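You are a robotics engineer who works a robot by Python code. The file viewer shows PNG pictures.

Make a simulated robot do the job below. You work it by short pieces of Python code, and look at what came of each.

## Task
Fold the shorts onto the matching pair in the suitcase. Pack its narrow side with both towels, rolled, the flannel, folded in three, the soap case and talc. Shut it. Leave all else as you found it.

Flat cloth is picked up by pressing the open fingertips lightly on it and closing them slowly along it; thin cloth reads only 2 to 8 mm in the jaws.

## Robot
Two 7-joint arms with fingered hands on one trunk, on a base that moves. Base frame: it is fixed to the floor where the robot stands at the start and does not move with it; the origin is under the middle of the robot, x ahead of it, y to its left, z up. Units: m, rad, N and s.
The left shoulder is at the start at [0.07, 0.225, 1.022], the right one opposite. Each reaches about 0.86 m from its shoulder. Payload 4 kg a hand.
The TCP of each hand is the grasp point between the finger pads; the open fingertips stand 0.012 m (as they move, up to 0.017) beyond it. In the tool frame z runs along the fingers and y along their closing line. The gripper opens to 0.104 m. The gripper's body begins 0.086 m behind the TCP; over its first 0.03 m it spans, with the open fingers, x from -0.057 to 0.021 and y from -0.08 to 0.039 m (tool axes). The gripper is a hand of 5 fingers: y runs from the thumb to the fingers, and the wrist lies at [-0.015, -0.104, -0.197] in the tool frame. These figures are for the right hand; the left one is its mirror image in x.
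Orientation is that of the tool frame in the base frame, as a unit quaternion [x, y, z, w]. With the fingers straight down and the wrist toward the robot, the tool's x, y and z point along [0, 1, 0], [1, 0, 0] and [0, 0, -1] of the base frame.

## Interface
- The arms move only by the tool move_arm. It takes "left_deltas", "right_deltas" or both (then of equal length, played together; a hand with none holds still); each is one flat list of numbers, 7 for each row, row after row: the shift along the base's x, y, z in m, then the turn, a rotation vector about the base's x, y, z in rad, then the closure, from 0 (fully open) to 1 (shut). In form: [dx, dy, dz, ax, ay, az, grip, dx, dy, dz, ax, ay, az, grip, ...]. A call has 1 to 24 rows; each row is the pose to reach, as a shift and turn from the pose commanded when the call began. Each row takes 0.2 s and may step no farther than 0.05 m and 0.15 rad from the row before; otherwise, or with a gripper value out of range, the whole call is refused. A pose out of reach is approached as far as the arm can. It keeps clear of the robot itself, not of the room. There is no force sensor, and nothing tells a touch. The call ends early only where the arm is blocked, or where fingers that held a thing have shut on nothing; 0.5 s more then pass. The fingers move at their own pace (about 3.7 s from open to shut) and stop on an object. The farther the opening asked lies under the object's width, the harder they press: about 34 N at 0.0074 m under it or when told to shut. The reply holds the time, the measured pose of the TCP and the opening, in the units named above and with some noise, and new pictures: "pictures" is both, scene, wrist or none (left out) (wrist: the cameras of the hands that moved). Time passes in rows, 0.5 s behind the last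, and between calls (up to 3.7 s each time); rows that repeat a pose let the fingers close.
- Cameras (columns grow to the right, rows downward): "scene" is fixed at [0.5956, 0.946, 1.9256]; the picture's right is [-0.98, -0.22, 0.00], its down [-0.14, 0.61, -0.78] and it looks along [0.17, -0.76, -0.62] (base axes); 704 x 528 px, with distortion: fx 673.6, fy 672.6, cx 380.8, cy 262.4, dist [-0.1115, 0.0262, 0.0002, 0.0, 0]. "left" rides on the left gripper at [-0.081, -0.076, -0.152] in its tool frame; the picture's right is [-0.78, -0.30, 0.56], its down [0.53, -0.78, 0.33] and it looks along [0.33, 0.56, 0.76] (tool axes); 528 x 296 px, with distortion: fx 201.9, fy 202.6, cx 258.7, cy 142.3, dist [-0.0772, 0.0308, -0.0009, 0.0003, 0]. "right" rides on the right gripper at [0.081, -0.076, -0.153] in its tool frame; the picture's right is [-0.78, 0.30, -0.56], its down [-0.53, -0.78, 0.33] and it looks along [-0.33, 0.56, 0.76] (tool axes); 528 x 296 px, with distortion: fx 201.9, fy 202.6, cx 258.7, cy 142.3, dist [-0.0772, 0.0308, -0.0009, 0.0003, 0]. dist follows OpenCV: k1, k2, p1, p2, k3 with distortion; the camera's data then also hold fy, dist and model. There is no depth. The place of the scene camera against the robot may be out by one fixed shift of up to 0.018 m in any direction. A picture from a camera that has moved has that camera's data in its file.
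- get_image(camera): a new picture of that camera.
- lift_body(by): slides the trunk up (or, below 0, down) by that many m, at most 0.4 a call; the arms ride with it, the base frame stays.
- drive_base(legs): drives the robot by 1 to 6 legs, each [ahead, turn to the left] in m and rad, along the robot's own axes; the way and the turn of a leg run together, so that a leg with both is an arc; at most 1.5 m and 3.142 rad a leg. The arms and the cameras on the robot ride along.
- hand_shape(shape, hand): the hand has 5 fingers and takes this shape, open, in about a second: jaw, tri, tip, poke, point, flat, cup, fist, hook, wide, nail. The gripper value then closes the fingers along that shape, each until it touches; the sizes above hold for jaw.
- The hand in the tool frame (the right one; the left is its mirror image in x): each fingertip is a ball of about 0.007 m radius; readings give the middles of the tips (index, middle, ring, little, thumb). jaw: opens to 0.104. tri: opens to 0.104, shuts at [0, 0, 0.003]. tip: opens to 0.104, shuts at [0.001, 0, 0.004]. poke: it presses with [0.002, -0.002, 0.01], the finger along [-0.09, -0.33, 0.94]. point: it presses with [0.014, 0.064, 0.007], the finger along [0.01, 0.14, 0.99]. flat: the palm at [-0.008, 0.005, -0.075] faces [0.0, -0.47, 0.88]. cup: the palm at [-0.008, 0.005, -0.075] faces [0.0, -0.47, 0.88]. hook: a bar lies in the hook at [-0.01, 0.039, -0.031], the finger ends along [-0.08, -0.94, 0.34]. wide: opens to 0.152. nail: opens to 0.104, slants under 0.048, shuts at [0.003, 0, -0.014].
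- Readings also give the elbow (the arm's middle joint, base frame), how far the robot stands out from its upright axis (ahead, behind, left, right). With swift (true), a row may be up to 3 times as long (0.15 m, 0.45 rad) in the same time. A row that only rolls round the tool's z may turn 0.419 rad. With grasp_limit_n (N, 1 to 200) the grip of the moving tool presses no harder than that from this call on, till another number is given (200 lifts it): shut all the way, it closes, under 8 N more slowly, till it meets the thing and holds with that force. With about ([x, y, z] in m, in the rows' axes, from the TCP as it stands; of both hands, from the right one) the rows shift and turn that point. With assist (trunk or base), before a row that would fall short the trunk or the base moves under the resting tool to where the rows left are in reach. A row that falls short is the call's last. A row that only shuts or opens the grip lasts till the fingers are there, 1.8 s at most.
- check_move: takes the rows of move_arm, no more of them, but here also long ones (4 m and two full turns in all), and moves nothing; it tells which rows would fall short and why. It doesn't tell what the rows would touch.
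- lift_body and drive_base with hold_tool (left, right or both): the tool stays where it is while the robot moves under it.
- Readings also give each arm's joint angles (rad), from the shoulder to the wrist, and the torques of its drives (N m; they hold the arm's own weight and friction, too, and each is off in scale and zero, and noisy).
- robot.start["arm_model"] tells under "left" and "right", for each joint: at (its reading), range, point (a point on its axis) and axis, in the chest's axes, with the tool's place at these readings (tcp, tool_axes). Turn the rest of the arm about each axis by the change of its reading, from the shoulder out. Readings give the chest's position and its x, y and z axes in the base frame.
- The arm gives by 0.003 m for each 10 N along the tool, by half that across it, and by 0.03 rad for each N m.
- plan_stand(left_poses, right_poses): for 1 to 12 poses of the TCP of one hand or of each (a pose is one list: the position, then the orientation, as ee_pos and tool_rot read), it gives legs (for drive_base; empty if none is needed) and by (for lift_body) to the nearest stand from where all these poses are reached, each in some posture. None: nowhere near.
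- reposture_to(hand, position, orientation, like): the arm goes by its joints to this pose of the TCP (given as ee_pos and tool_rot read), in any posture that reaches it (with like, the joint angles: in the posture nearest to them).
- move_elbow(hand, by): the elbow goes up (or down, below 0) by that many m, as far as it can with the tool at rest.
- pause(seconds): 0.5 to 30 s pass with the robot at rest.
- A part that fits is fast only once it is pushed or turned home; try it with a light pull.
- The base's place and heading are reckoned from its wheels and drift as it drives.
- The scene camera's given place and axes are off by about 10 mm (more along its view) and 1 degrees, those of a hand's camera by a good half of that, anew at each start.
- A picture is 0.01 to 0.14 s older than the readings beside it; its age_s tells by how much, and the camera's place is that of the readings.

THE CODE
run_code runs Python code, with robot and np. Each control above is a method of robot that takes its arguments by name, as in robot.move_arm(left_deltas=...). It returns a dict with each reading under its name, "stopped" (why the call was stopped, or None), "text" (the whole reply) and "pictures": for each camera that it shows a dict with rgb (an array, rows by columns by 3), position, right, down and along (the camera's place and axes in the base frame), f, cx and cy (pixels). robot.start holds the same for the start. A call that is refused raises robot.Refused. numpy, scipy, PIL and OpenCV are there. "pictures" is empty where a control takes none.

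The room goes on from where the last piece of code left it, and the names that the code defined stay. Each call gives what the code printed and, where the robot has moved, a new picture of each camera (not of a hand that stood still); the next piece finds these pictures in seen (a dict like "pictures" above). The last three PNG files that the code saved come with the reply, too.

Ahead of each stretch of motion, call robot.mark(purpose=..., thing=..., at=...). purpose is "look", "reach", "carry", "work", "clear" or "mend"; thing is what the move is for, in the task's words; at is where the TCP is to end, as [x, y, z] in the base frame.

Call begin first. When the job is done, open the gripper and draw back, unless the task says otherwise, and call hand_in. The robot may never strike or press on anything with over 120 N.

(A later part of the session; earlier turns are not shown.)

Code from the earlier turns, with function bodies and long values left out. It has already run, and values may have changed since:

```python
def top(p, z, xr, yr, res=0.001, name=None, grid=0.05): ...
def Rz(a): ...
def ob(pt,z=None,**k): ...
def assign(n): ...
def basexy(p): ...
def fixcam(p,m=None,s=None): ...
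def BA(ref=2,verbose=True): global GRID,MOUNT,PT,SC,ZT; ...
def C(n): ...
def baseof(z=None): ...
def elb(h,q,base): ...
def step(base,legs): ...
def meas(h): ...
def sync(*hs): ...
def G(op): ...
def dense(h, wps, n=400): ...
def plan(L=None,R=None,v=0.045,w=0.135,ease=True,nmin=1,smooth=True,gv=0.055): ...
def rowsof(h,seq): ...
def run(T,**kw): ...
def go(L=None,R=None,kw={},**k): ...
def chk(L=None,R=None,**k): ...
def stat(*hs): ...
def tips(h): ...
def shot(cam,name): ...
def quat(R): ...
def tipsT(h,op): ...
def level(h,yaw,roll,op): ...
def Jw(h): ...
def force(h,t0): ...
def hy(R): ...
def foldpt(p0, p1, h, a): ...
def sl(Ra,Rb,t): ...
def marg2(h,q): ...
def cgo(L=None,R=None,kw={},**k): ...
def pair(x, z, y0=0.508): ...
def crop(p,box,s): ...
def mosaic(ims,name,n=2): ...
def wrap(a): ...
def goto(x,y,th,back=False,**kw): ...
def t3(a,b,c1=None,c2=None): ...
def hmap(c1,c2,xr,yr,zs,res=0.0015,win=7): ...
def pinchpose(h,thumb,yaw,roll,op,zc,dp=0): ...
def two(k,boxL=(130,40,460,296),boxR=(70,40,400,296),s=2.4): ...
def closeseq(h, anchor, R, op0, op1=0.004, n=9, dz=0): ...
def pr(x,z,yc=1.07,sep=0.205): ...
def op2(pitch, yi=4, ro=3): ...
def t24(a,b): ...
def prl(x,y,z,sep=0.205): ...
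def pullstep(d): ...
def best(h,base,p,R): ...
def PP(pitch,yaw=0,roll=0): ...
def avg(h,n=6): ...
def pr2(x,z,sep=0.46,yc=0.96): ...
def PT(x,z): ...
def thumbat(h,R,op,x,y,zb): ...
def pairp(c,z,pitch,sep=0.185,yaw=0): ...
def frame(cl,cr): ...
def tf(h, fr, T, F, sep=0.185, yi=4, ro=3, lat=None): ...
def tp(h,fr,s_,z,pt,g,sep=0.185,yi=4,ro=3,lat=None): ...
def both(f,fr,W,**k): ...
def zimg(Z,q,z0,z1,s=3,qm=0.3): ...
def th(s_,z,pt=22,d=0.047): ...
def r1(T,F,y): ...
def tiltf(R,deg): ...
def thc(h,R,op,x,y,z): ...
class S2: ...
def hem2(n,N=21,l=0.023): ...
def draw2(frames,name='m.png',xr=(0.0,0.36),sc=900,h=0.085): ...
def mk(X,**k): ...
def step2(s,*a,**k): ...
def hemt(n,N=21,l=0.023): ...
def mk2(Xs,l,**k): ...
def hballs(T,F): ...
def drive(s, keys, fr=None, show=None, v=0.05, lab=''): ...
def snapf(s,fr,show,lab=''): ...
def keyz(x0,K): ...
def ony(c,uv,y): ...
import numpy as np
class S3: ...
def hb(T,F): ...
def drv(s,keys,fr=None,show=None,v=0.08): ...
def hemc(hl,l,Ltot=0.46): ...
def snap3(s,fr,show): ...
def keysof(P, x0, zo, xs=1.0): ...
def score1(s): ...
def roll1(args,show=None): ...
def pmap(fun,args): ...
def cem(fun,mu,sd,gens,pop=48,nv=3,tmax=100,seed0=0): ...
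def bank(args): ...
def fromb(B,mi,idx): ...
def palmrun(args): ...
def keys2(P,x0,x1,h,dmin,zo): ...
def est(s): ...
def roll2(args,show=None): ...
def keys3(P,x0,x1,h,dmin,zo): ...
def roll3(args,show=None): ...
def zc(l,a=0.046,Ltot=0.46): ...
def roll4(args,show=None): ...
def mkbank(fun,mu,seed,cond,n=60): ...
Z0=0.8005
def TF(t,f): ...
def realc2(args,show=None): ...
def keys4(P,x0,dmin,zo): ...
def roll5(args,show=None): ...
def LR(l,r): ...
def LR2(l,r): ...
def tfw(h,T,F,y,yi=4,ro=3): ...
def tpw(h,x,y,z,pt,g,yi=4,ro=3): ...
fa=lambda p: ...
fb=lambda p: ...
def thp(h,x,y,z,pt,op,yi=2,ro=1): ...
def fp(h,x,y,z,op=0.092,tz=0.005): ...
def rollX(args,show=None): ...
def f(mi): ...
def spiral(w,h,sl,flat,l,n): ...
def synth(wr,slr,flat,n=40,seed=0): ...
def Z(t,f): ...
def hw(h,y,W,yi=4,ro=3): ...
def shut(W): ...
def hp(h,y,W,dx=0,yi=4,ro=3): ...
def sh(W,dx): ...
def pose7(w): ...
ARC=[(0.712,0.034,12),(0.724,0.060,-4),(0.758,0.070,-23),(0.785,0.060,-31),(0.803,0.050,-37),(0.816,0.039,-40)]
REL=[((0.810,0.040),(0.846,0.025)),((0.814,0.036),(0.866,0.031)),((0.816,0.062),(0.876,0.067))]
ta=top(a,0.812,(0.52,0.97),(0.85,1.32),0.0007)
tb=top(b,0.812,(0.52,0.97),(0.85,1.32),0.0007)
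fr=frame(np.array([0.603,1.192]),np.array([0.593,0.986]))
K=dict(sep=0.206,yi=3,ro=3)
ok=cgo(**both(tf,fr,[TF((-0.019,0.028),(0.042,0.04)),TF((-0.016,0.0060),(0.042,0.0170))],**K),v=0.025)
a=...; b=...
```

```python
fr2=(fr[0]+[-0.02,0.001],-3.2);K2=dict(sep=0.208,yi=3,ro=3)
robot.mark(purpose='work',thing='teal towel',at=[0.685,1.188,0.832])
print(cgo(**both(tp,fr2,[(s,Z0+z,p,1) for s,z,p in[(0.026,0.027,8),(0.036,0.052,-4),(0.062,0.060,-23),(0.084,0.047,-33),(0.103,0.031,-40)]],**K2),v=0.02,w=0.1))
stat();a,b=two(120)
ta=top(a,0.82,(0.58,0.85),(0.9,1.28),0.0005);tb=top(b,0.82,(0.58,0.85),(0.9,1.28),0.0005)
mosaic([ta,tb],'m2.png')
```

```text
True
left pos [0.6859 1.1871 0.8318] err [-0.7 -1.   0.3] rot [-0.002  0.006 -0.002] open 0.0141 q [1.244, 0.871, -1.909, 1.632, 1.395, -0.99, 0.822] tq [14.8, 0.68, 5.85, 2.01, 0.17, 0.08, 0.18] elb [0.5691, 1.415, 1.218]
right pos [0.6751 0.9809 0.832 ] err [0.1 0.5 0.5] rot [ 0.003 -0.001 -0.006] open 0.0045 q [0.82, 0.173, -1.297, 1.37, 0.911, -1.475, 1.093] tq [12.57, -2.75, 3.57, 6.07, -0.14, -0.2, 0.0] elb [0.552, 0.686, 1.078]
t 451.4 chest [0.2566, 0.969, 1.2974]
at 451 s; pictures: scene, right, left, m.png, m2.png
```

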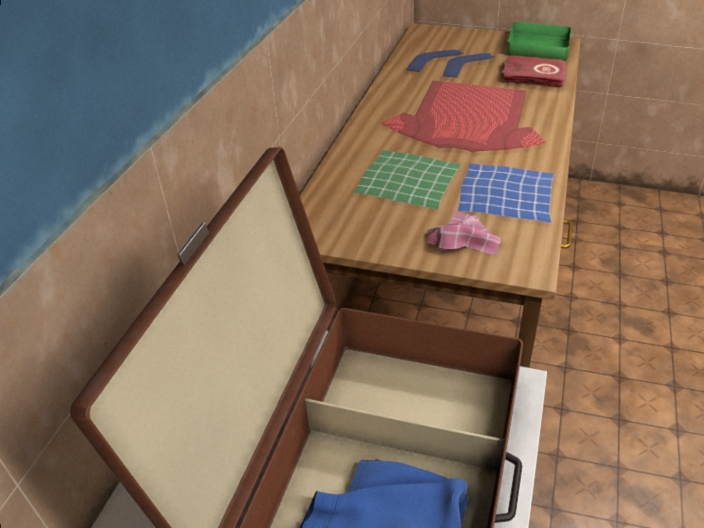

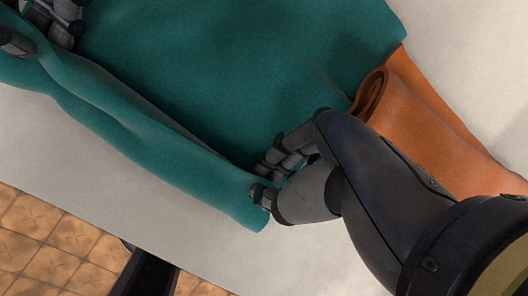

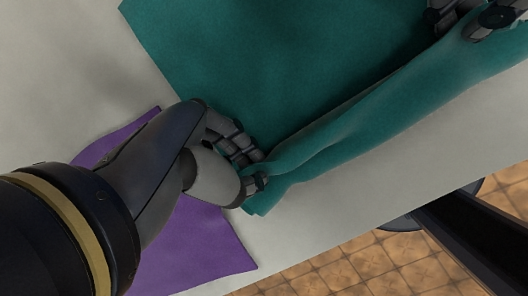

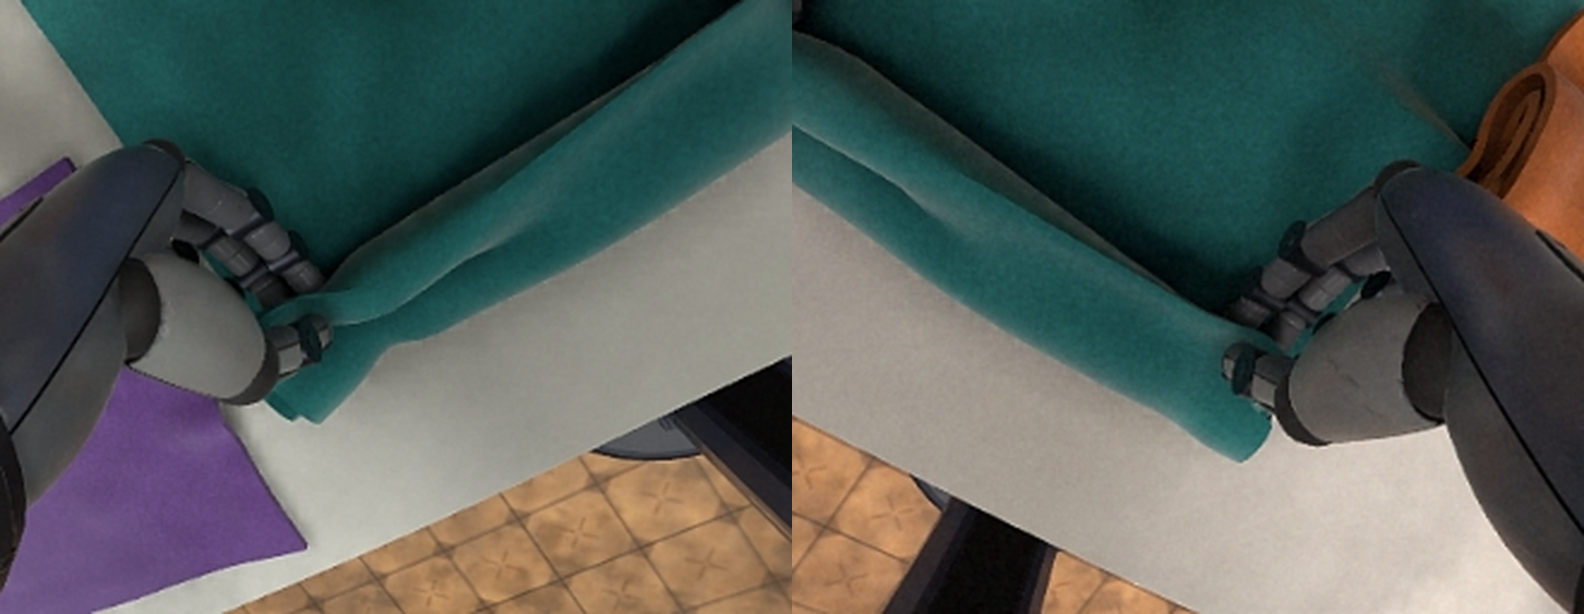

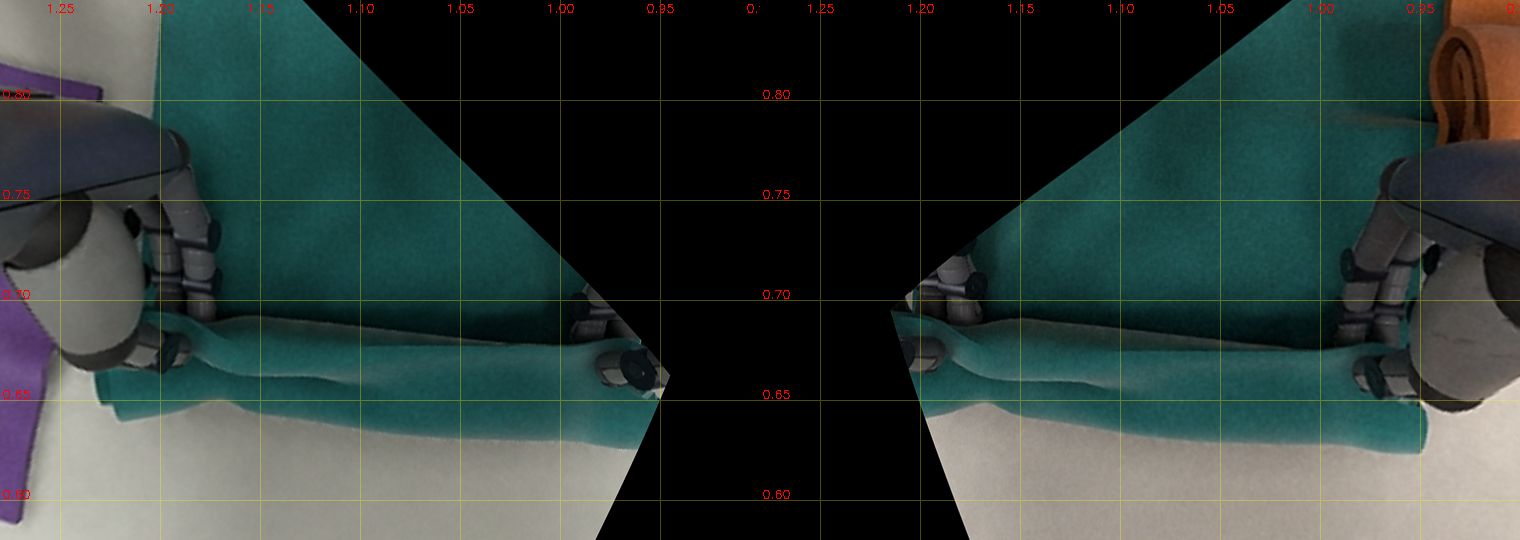

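```python
print(cgo(**both(tf,fr2,[TF((0.099,0.032),(0.134,0.020)),TF((0.106,0.028),(0.157,0.025)),TF((0.110,0.050),(0.170,0.055)),TF((0.075,0.068),(0.137,0.078)),TF((0.032,0.062),(0.095,0.076))],**K2),v=0.025,w=0.12))
a,b=two(121)
ta=top(a,0.815,(0.58,0.95),(0.9,1.28),0.00055);tb=top(b,0.815,(0.58,0.95),(0.9,1.28),0.00055)
mosaic([ta,tb],'m2.png')
```

```text
True
at 455 s; pictures: scene, right, left, m.png, m2.png
```

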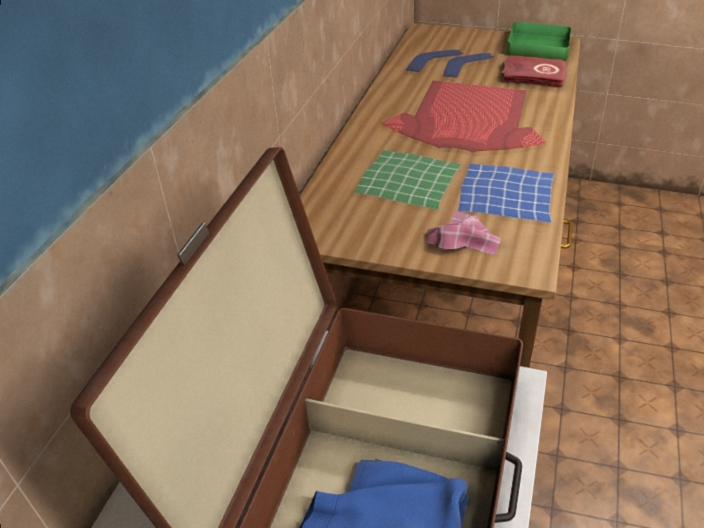

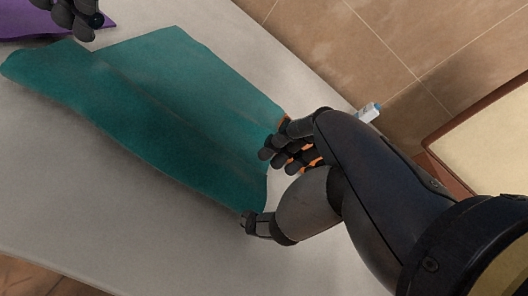

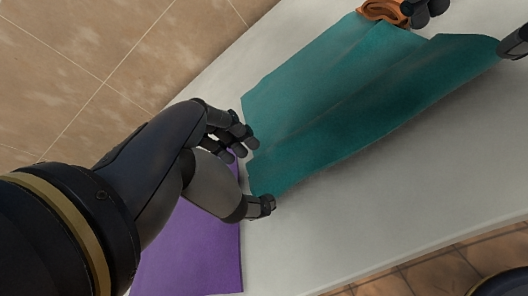

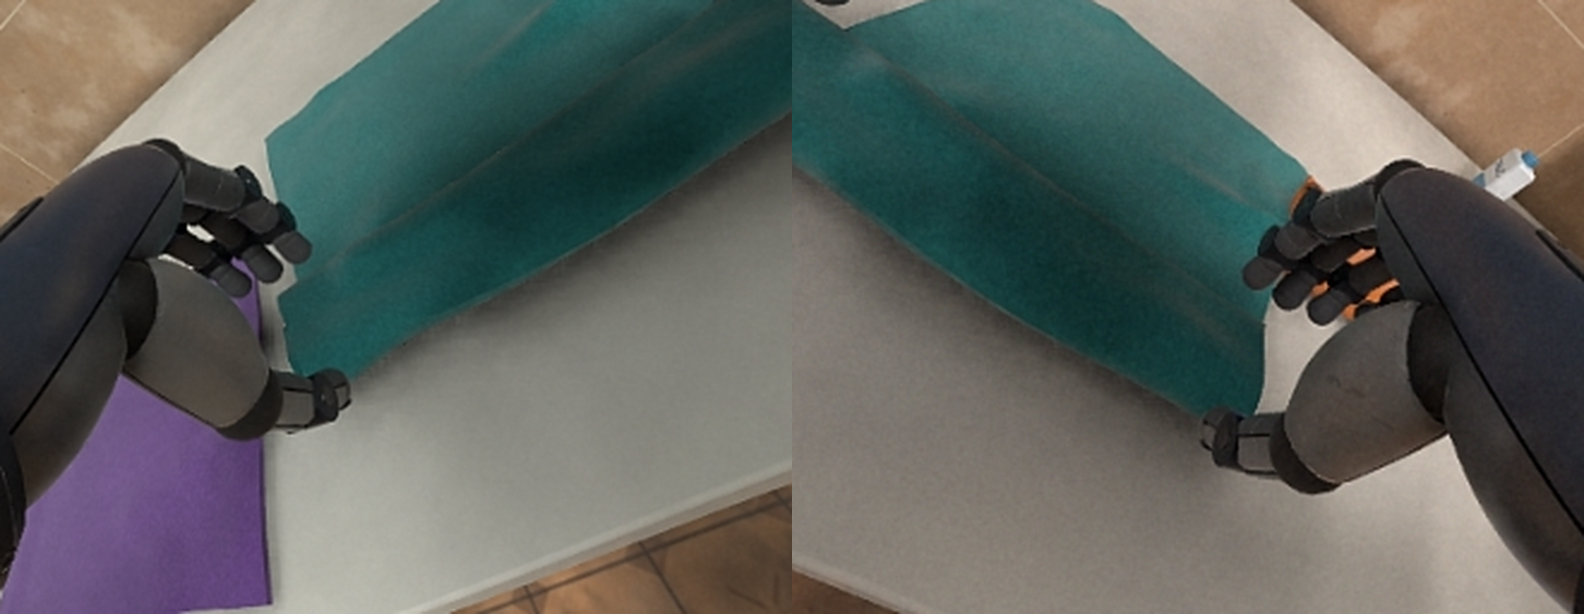

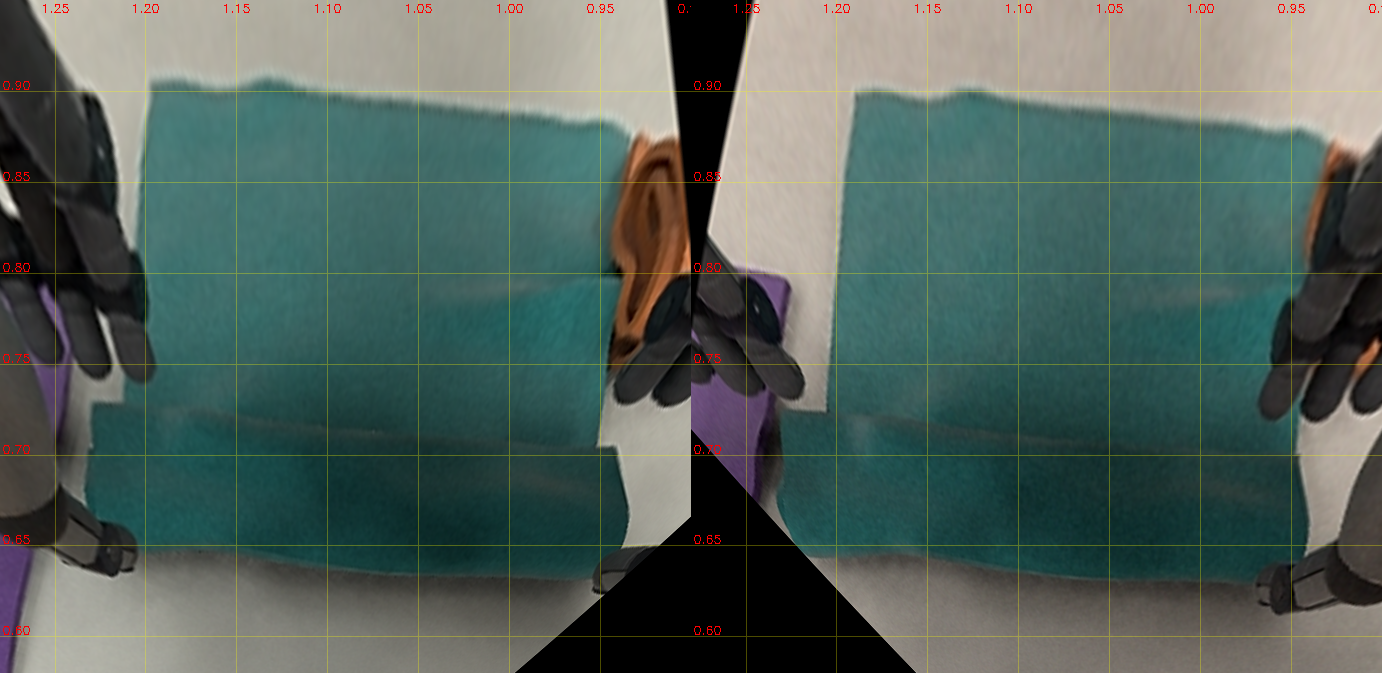

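```python
fr=frame(np.array([0.645,1.186]),np.array([0.632,0.980]));print(fr);K=dict(sep=0.206,yi=3,ro=3)
robot.mark(purpose='work',thing='teal towel',at=[0.672,1.185,0.822])
ok=cgo(**both(tf,fr,[TF((-0.019,0.03),(0.042,0.046)),TF((-0.016,0.0060),(0.042,0.0205))],**K),v=0.025)
print(ok,tips('left').round(4),tips('right').round(4))
if ok:
    W=both(tf,fr,[TF((0.008,0.0058),(0.042,0.0195)),TF((0.012,0.013),(0.041,0.0215))],**K)
    print(cgo(L=shut(W['L']),R=shut(W['R']),gv=0.04,kw=dict(grasp_limit_n=10)))
    stat();a,b=two(122)
```

```text
(array([0.6385, 1.083 ]), np.float64(-3.6109646394495147))
True [[0.6861 1.1734 0.8237]
 [0.6885 1.1904 0.8235]
 [0.6885 1.2065 0.8264]
 [0.6899 1.2227 0.8382]
 [0.6308 1.1864 0.8104]] [[0.6731 0.9868 0.8236]
 [0.6736 0.9714 0.8234]
 [0.6726 0.9537 0.8258]
 [0.6711 0.9378 0.8376]
 [0.6166 0.9817 0.8088]]
True
left pos [0.6702 1.1827 0.8228] err [-0.1 -0.8  1.9] rot [ 0.003  0.001 -0.   ] open 0.0154 q [0.703, 1.091, -1.836, 2.053, -0.606, -1.025, 2.007] tq [5.72, 3.73, 2.76, 2.98, 0.03, -0.16, 0.11] elb [0.465, 1.465, 1.165]
right pos [0.6562 0.9794 0.8213] err [-1.2  0.1  0.4] rot [ 0.001  0.001 -0.002] open 0.0174 q [0.644, 0.281, -1.756, 1.792, -0.386, -1.503, 1.751] tq [7.83, -2.98, 2.62, 6.63, -0.91, -0.41, -0.1] elb [0.497, 0.655, 1.037]
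t 459.3 chest [0.256, 0.9687, 1.2974]
at 459 s; pictures: scene, right, left, m.png
```

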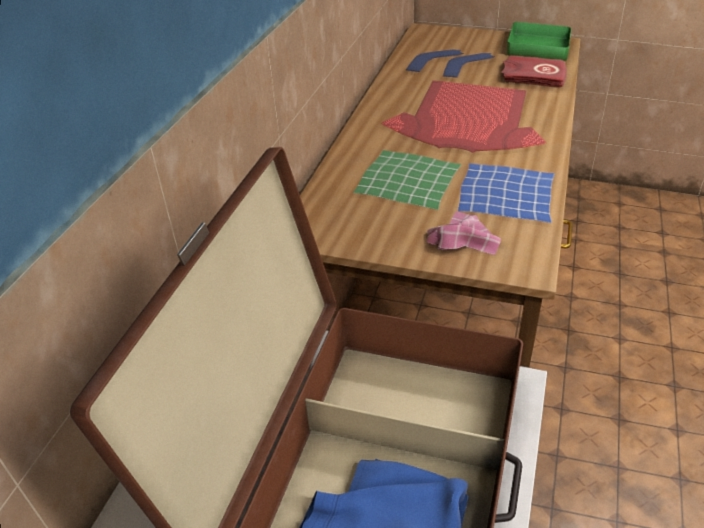

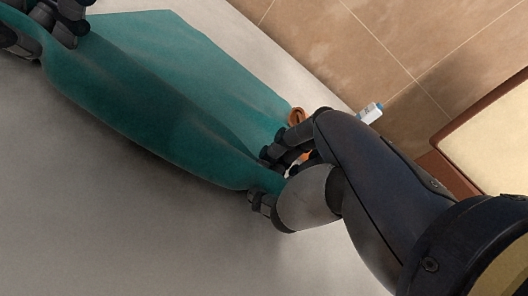

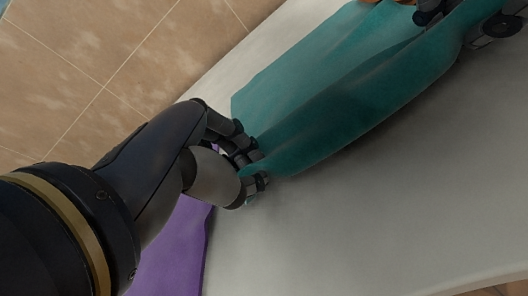

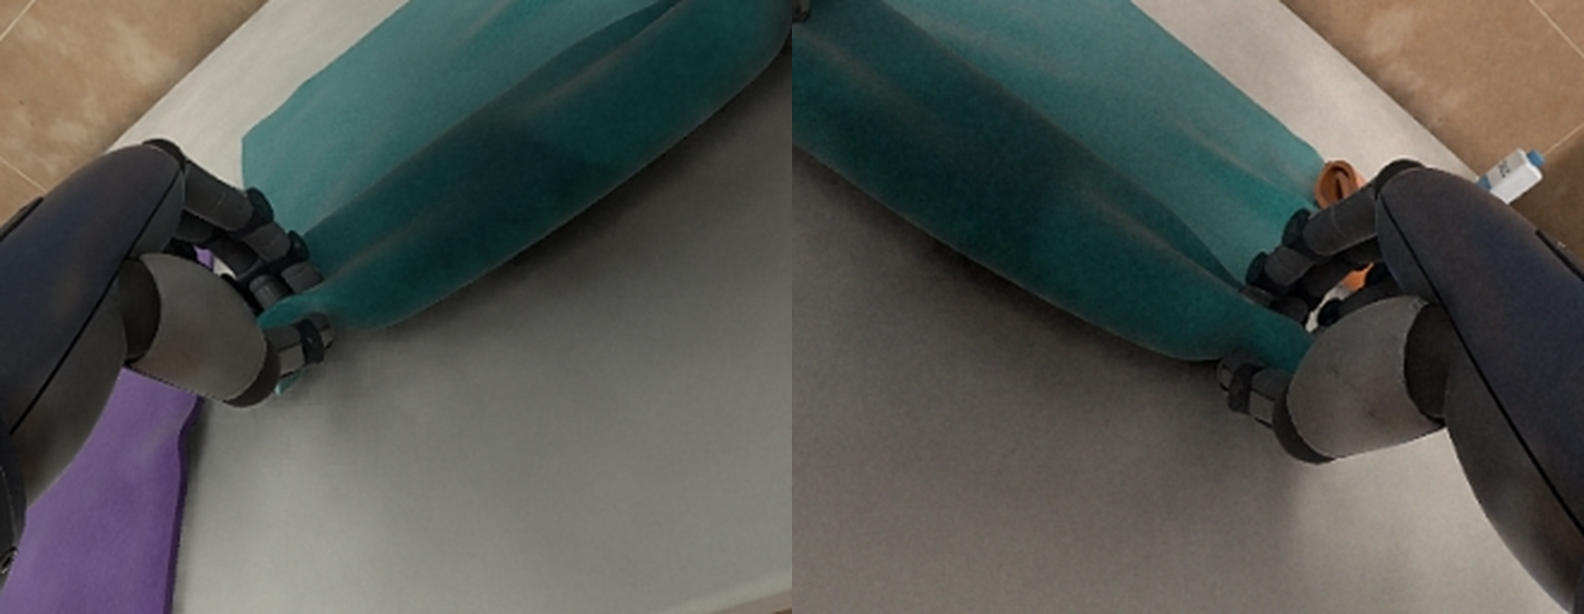

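```python
fr2=(fr[0]+[-0.012,0.004],-3.6)
A=[(0.027,0.032,8),(0.040,0.057,-5),(0.070,0.066,-24),(0.090,0.056,-31),(0.106,0.046,-37),(0.119,0.035,-40)]
robot.mark(purpose='work',thing='teal towel',at=[0.752,1.183,0.836])
print(cgo(L=[tp('left',fr2,s,Z0+z,p,1,0.208,3,3) for s,z,p in A],R=[tp('right',fr2,s,Z0+z,p,1,0.208,1,-1) for s,z,p in A],v=0.02,w=0.1))
stat();a,b=two(123)
ta=top(a,0.82,(0.63,0.92),(0.9,1.28),0.0005);tb=top(b,0.82,(0.63,0.92),(0.9,1.28),0.0005)
mosaic([ta,tb],'m2.png')
```

```text
True
left pos [0.7518 1.1828 0.8359] err [ 0.  -0.5  0.4] rot [-0.004 -0.004 -0.006] open 0.0146 q [1.255, 0.74, -1.861, 1.368, 1.527, -1.028, 0.637] tq [17.72, 0.79, 6.2, 1.55, 0.18, 0.19, 0.23] elb [0.596, 1.381, 1.213]
right pos [0.7384 0.9768 0.8354] err [-0.3  1.1 -0.1] rot [-0.    -0.004  0.003] open 0.0138 q [0.885, 0.014, -1.199, 1.037, 0.852, -1.515, 0.89] tq [14.02, -4.13, 2.73, 5.93, -0.12, -0.1, 0.01] elb [0.572, 0.737, 1.095]
t 462.1 chest [0.2562, 0.9692, 1.2981]
at 462 s; pictures: scene, right, left, m.png, m2.png
```

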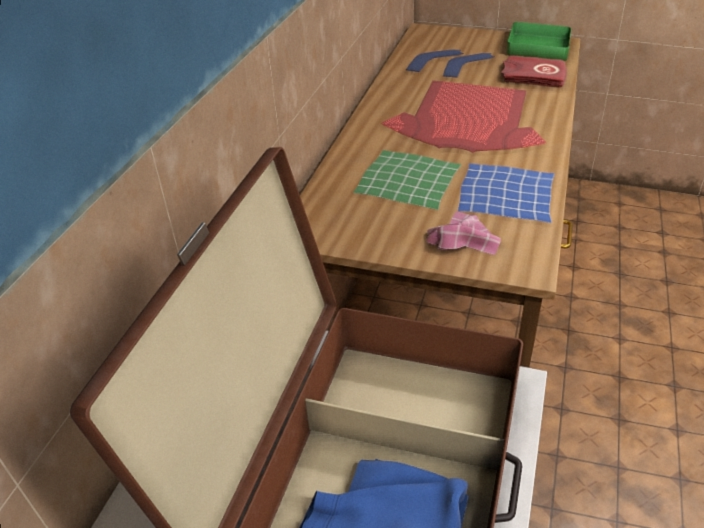

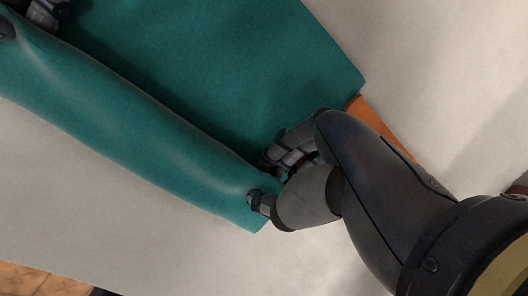

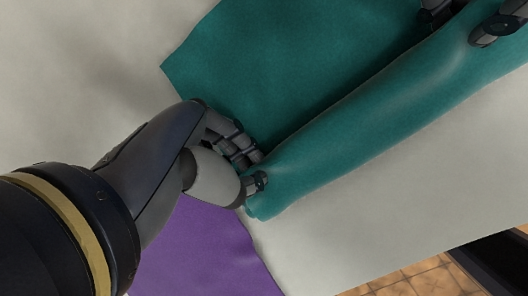

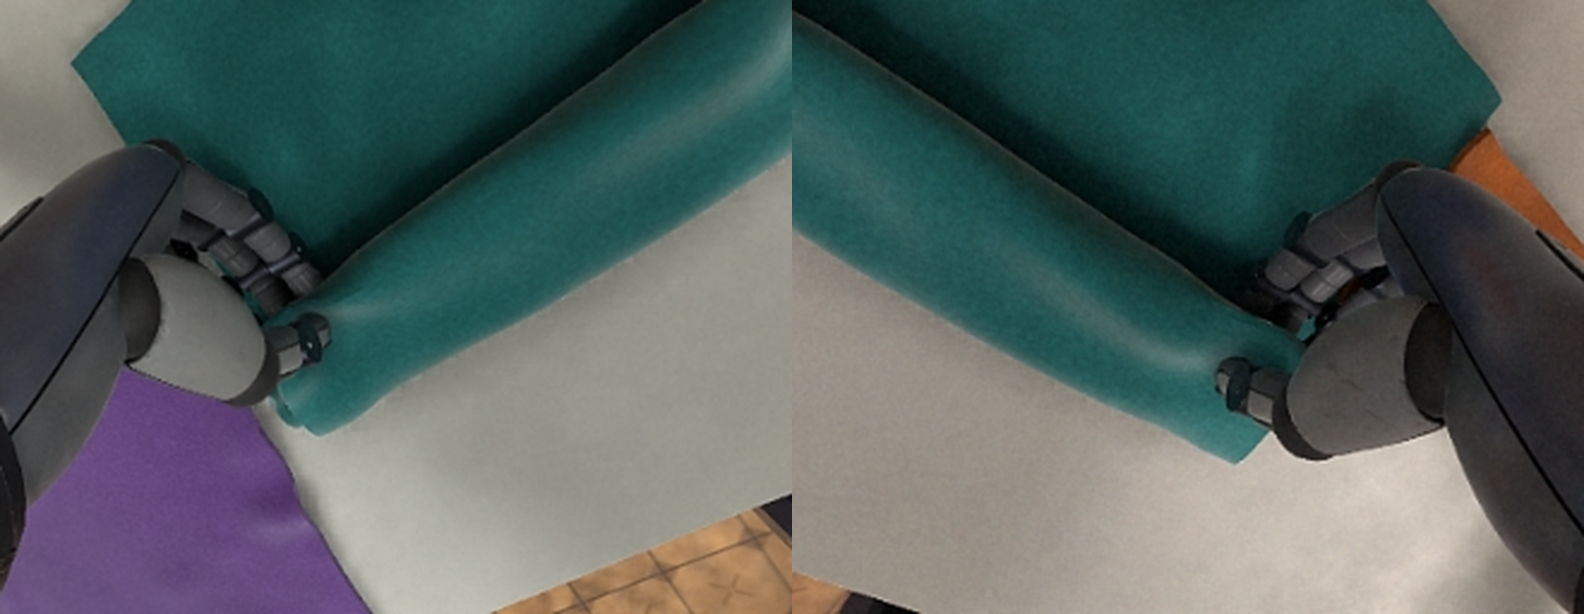

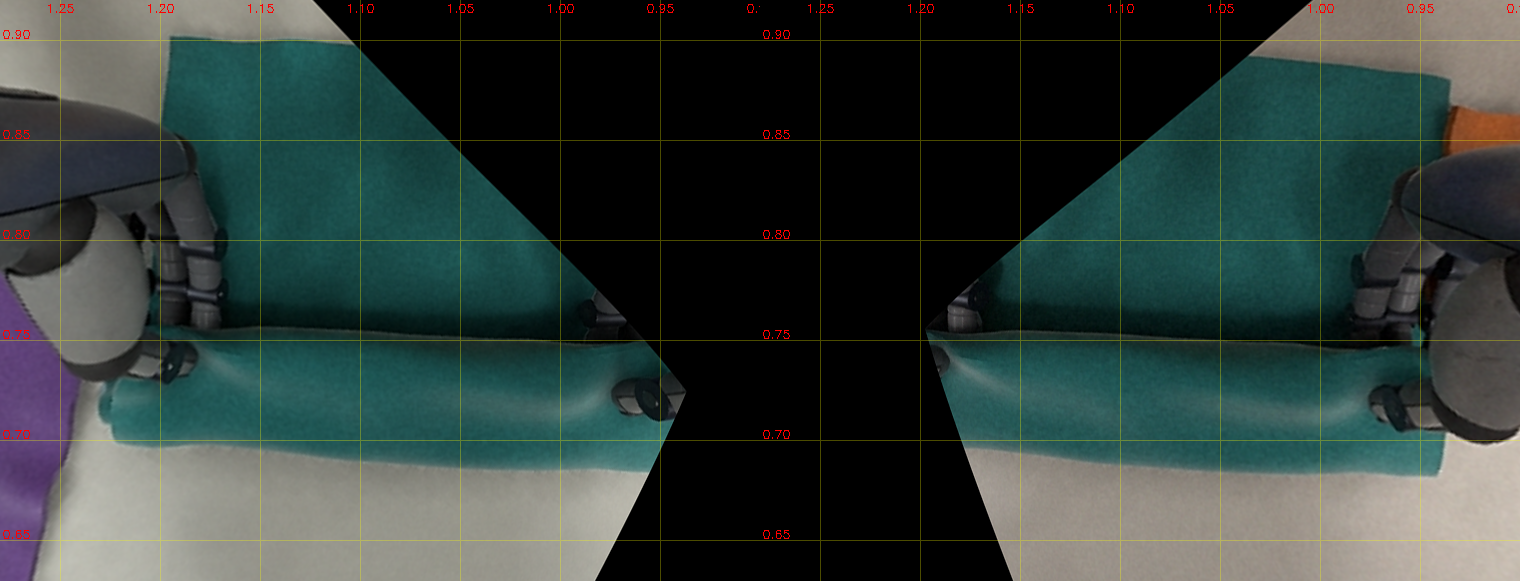

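```python
RL=[((0.114,0.037),(0.149,0.023)),((0.119,0.033),(0.168,0.031)),((0.122,0.056),(0.180,0.062)),((0.088,0.072),(0.150,0.084)),((0.040,0.064),(0.104,0.078))]
print(cgo(L=[tf('left',fr2,*TF(*w),0.208,3,3,lat=l) for w,l in zip(RL,[0.104,0.104,0.103,0.1,0.097])],R=[tf('right',fr2,*TF(*w),0.208,y_,r_,lat=l) for w,l,y_,r_ in zip(RL,[-0.103,-0.098,-0.095,-0.093,-0.092],[1,1,2,3,4],[-1,-1,0,2,3])],v=0.025,w=0.12))
a,b=two(124)
ta=top(a,0.815,(0.63,0.95),(0.9,1.28),0.00055);tb=top(b,0.815,(0.63,0.95),(0.9,1.28),0.00055)
mosaic([ta,tb],'m2.png')
```

```text
True
at 465 s; pictures: scene, right, left, m.png, m2.png
```

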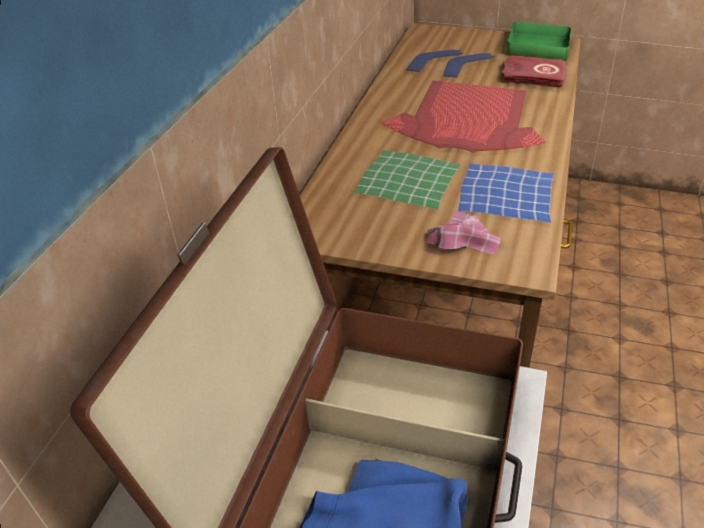

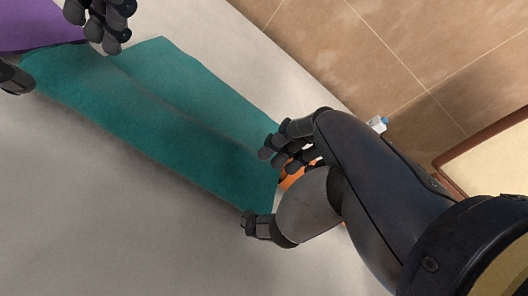

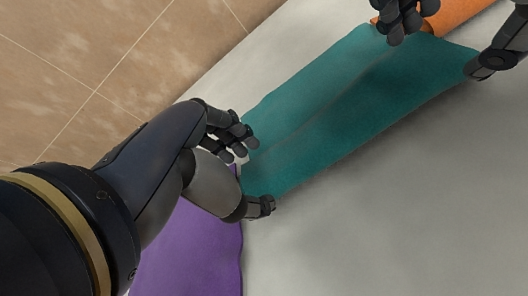

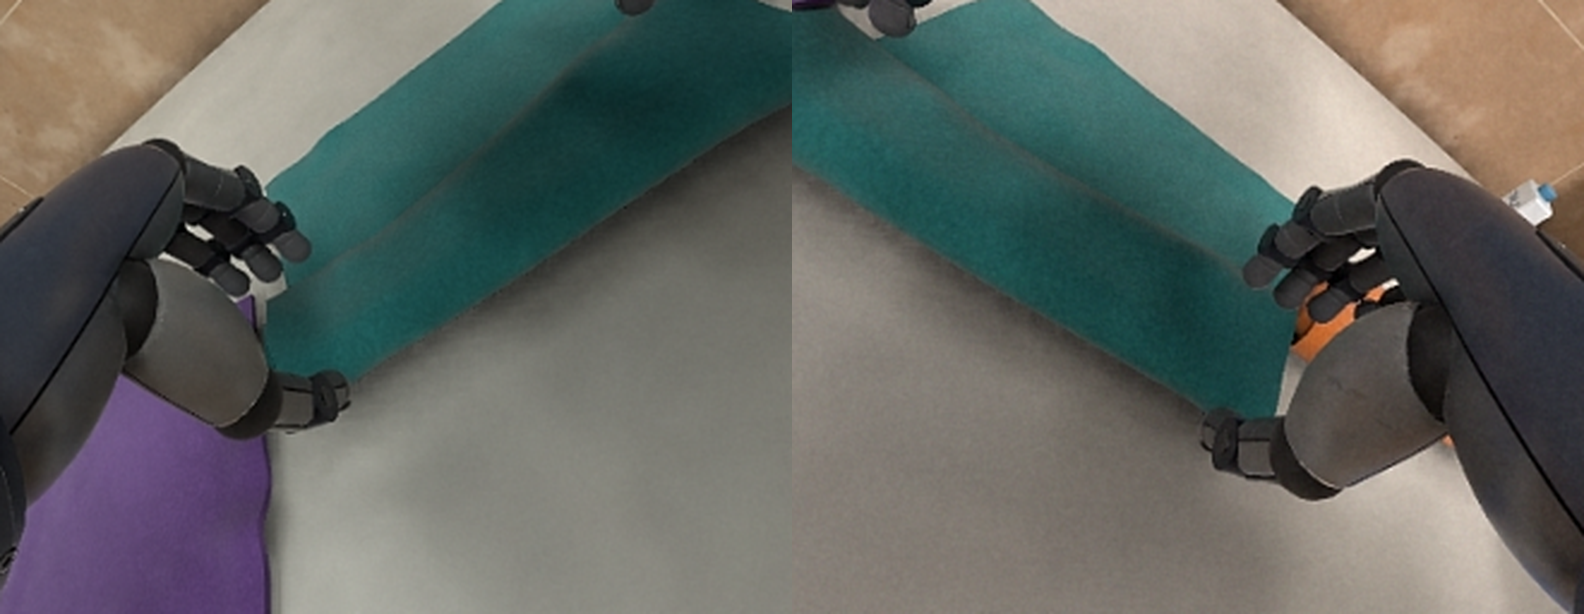

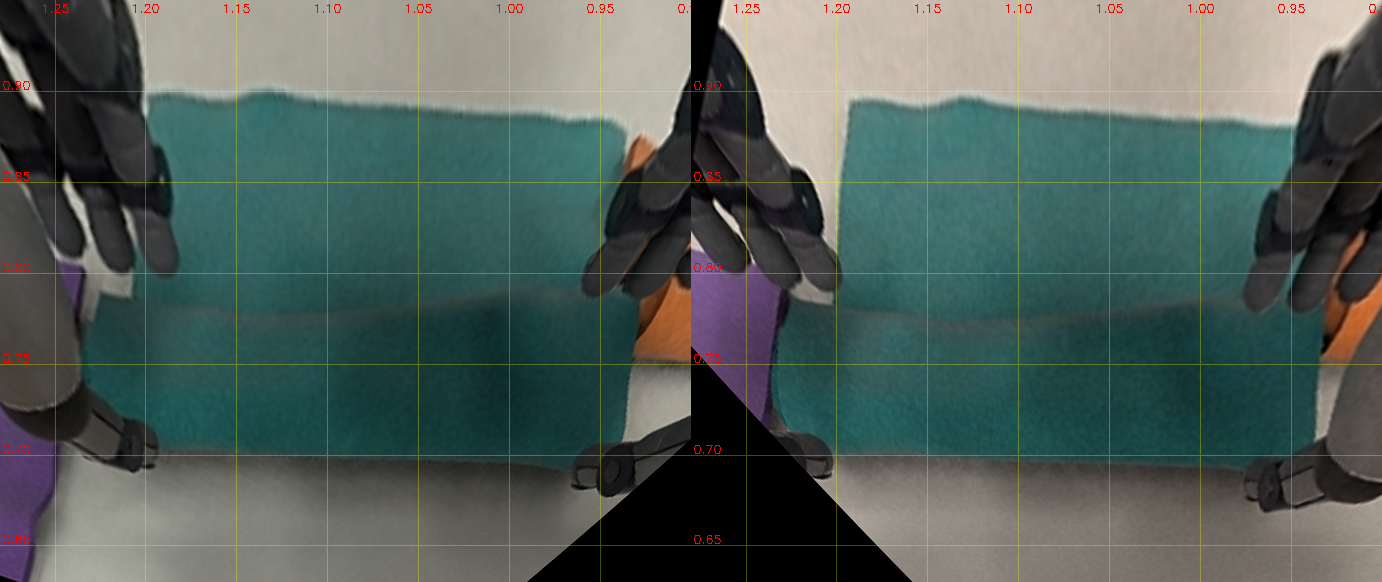

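```python
fr=frame(np.array([0.702,1.184]),np.array([0.694,0.992]));print(fr);K=dict(sep=0.192,yi=4,ro=3)
robot.mark(purpose='work',thing='teal towel',at=[0.729,1.183,0.825])
ok=cgo(**both(tf,fr,[TF((-0.019,0.032),(0.044,0.05)),TF((-0.016,0.0060),(0.044,0.0235))],**K),v=0.025)
print(ok,tips('left').round(4),tips('right').round(4))
if ok:
    W=both(tf,fr,[TF((0.008,0.0058),(0.044,0.0225)),TF((0.013,0.015),(0.043,0.0245))],**K)
    print(cgo(L=shut(W['L']),R=shut(W['R']),gv=0.04,kw=dict(grasp_limit_n=10)))
    stat();a,b=two(125)
```

```text
(array([0.698, 1.088]), np.float64(-2.3859440303888153))
True [[0.7435 1.1711 0.829 ]
 [0.7456 1.1878 0.8271]
 [0.7479 1.2051 0.8302]
 [0.748  1.219  0.8423]
 [0.6852 1.184  0.8093]] [[0.7378 1.0014 0.8275]
 [0.7381 0.9842 0.8261]
 [0.7379 0.9672 0.8299]
 [0.7356 0.9536 0.8405]
 [0.6773 0.9928 0.8097]]
True
left pos [0.7281 1.18   0.8255] err [-0.7 -1.8  2.1] rot [-0.004 -0.002 -0.004] open 0.0141 q [0.74, 1.038, -1.74, 1.937, -0.511, -0.923, 1.951] tq [7.15, 3.52, 3.4, 2.26, 0.18, -0.26, 0.12] elb [0.481, 1.455, 1.159]
right pos [0.7198 0.9921 0.8246] err [-1.1  0.2  1.2] rot [ 0.004 -0.004 -0.002] open 0.0146 q [0.663, 0.243, -1.632, 1.646, -0.36, -1.33, 1.653] tq [8.85, -1.87, 2.97, 5.11, -0.53, -0.82, -0.19] elb [0.507, 0.667, 1.041]
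t 469.9 chest [0.2558, 0.9688, 1.2979]
at 470 s; pictures: scene, right, left, m.png
```

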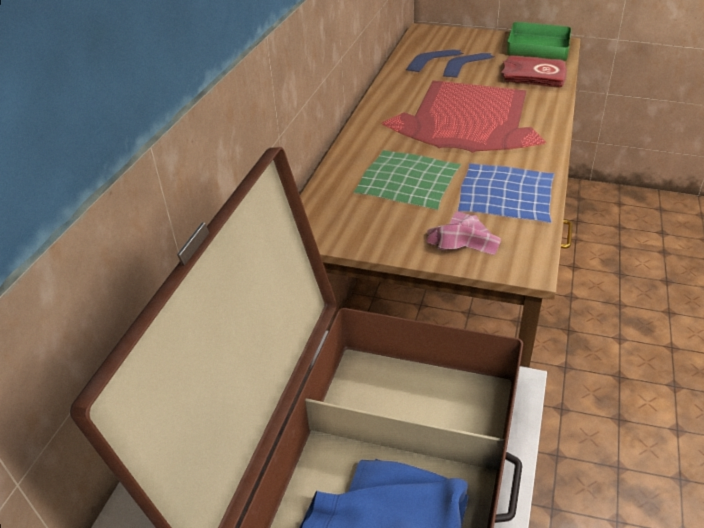

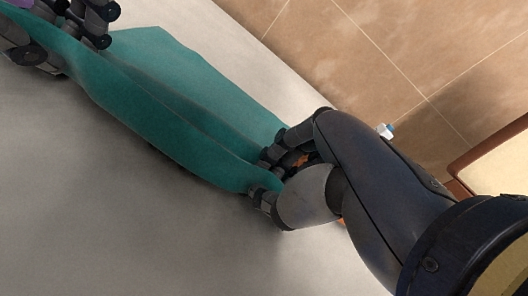

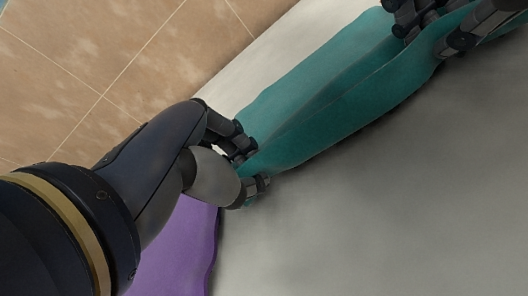

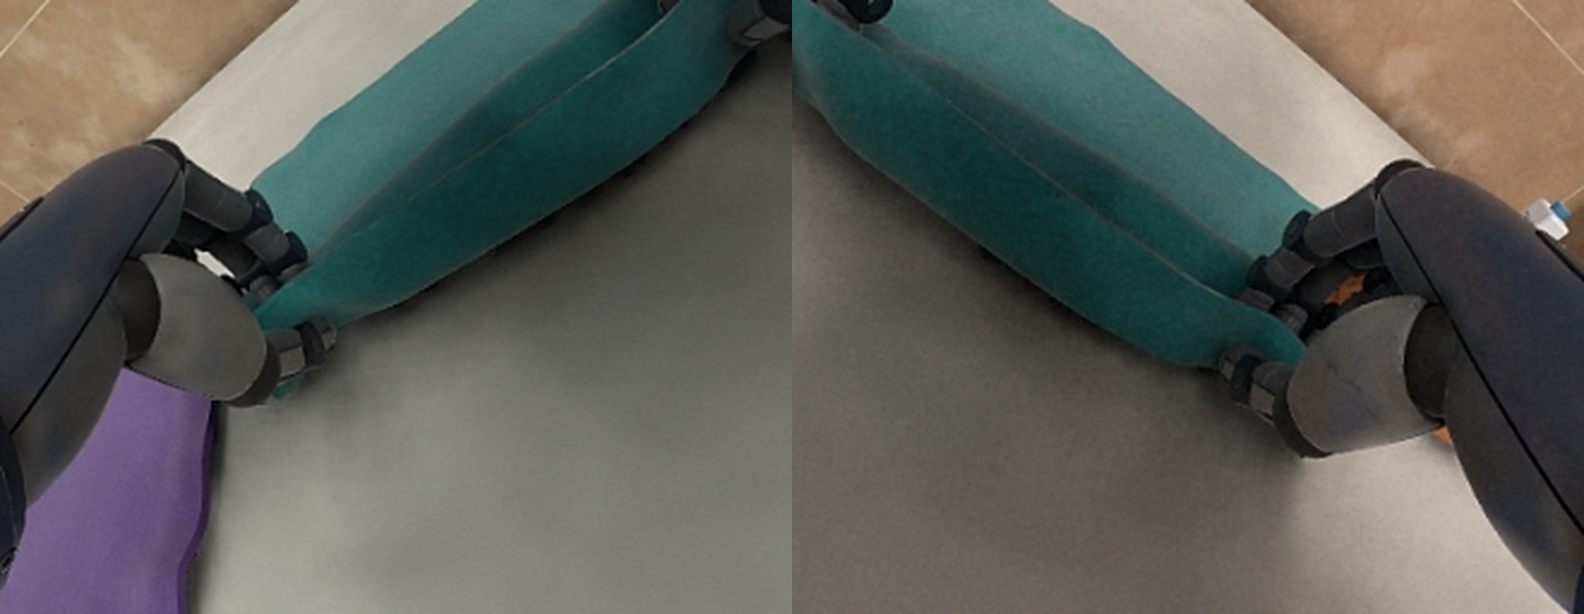

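```python
fr2=(fr[0]+[-0.006,0.005],-2.8);K2=dict(sep=0.193,yi=4,ro=2)
A=[(0.027,0.035,10),(0.040,0.061,-4),(0.073,0.071,-23),(0.097,0.061,-31),(0.114,0.050,-37),(0.128,0.039,-39)]
robot.mark(purpose='work',thing='teal towel',at=[0.825,1.183,0.84])
print(cgo(**both(tp,fr2,[(s,Z0+z,p,1) for s,z,p in A],**K2),v=0.02,w=0.1))
stat();a,b=two(126)
ta=top(a,0.82,(0.68,0.95),(0.88,1.28),0.0005);tb=top(b,0.82,(0.68,0.95),(0.88,1.28),0.0005)
mosaic([ta,tb],'m2.png')
```

```text
True
left pos [0.824  1.182  0.8396] err [-0.6 -1.1  0.1] rot [-0.002  0.004  0.   ] open 0.0118 q [1.253, 0.564, -1.81, 0.993, 1.653, -1.089, 0.405] tq [20.77, 1.32, 4.71, 0.25, -0.23, 0.04, 0.13] elb [0.624, 1.33, 1.202]
right pos [0.8139 0.9918 0.8396] err [-1.2  1.4  0.1] rot [0.003 0.005 0.001] open 0.0138 q [1.086, -0.234, -1.271, 0.387, 1.098, -1.278, 0.555] tq [16.57, -3.55, 1.4, 3.46, -0.55, -0.39, -0.12] elb [0.6, 0.816, 1.155]
t 472.8 chest [0.2562, 0.9691, 1.297]
at 473 s; pictures: scene, right, left, m.png, m2.png
```

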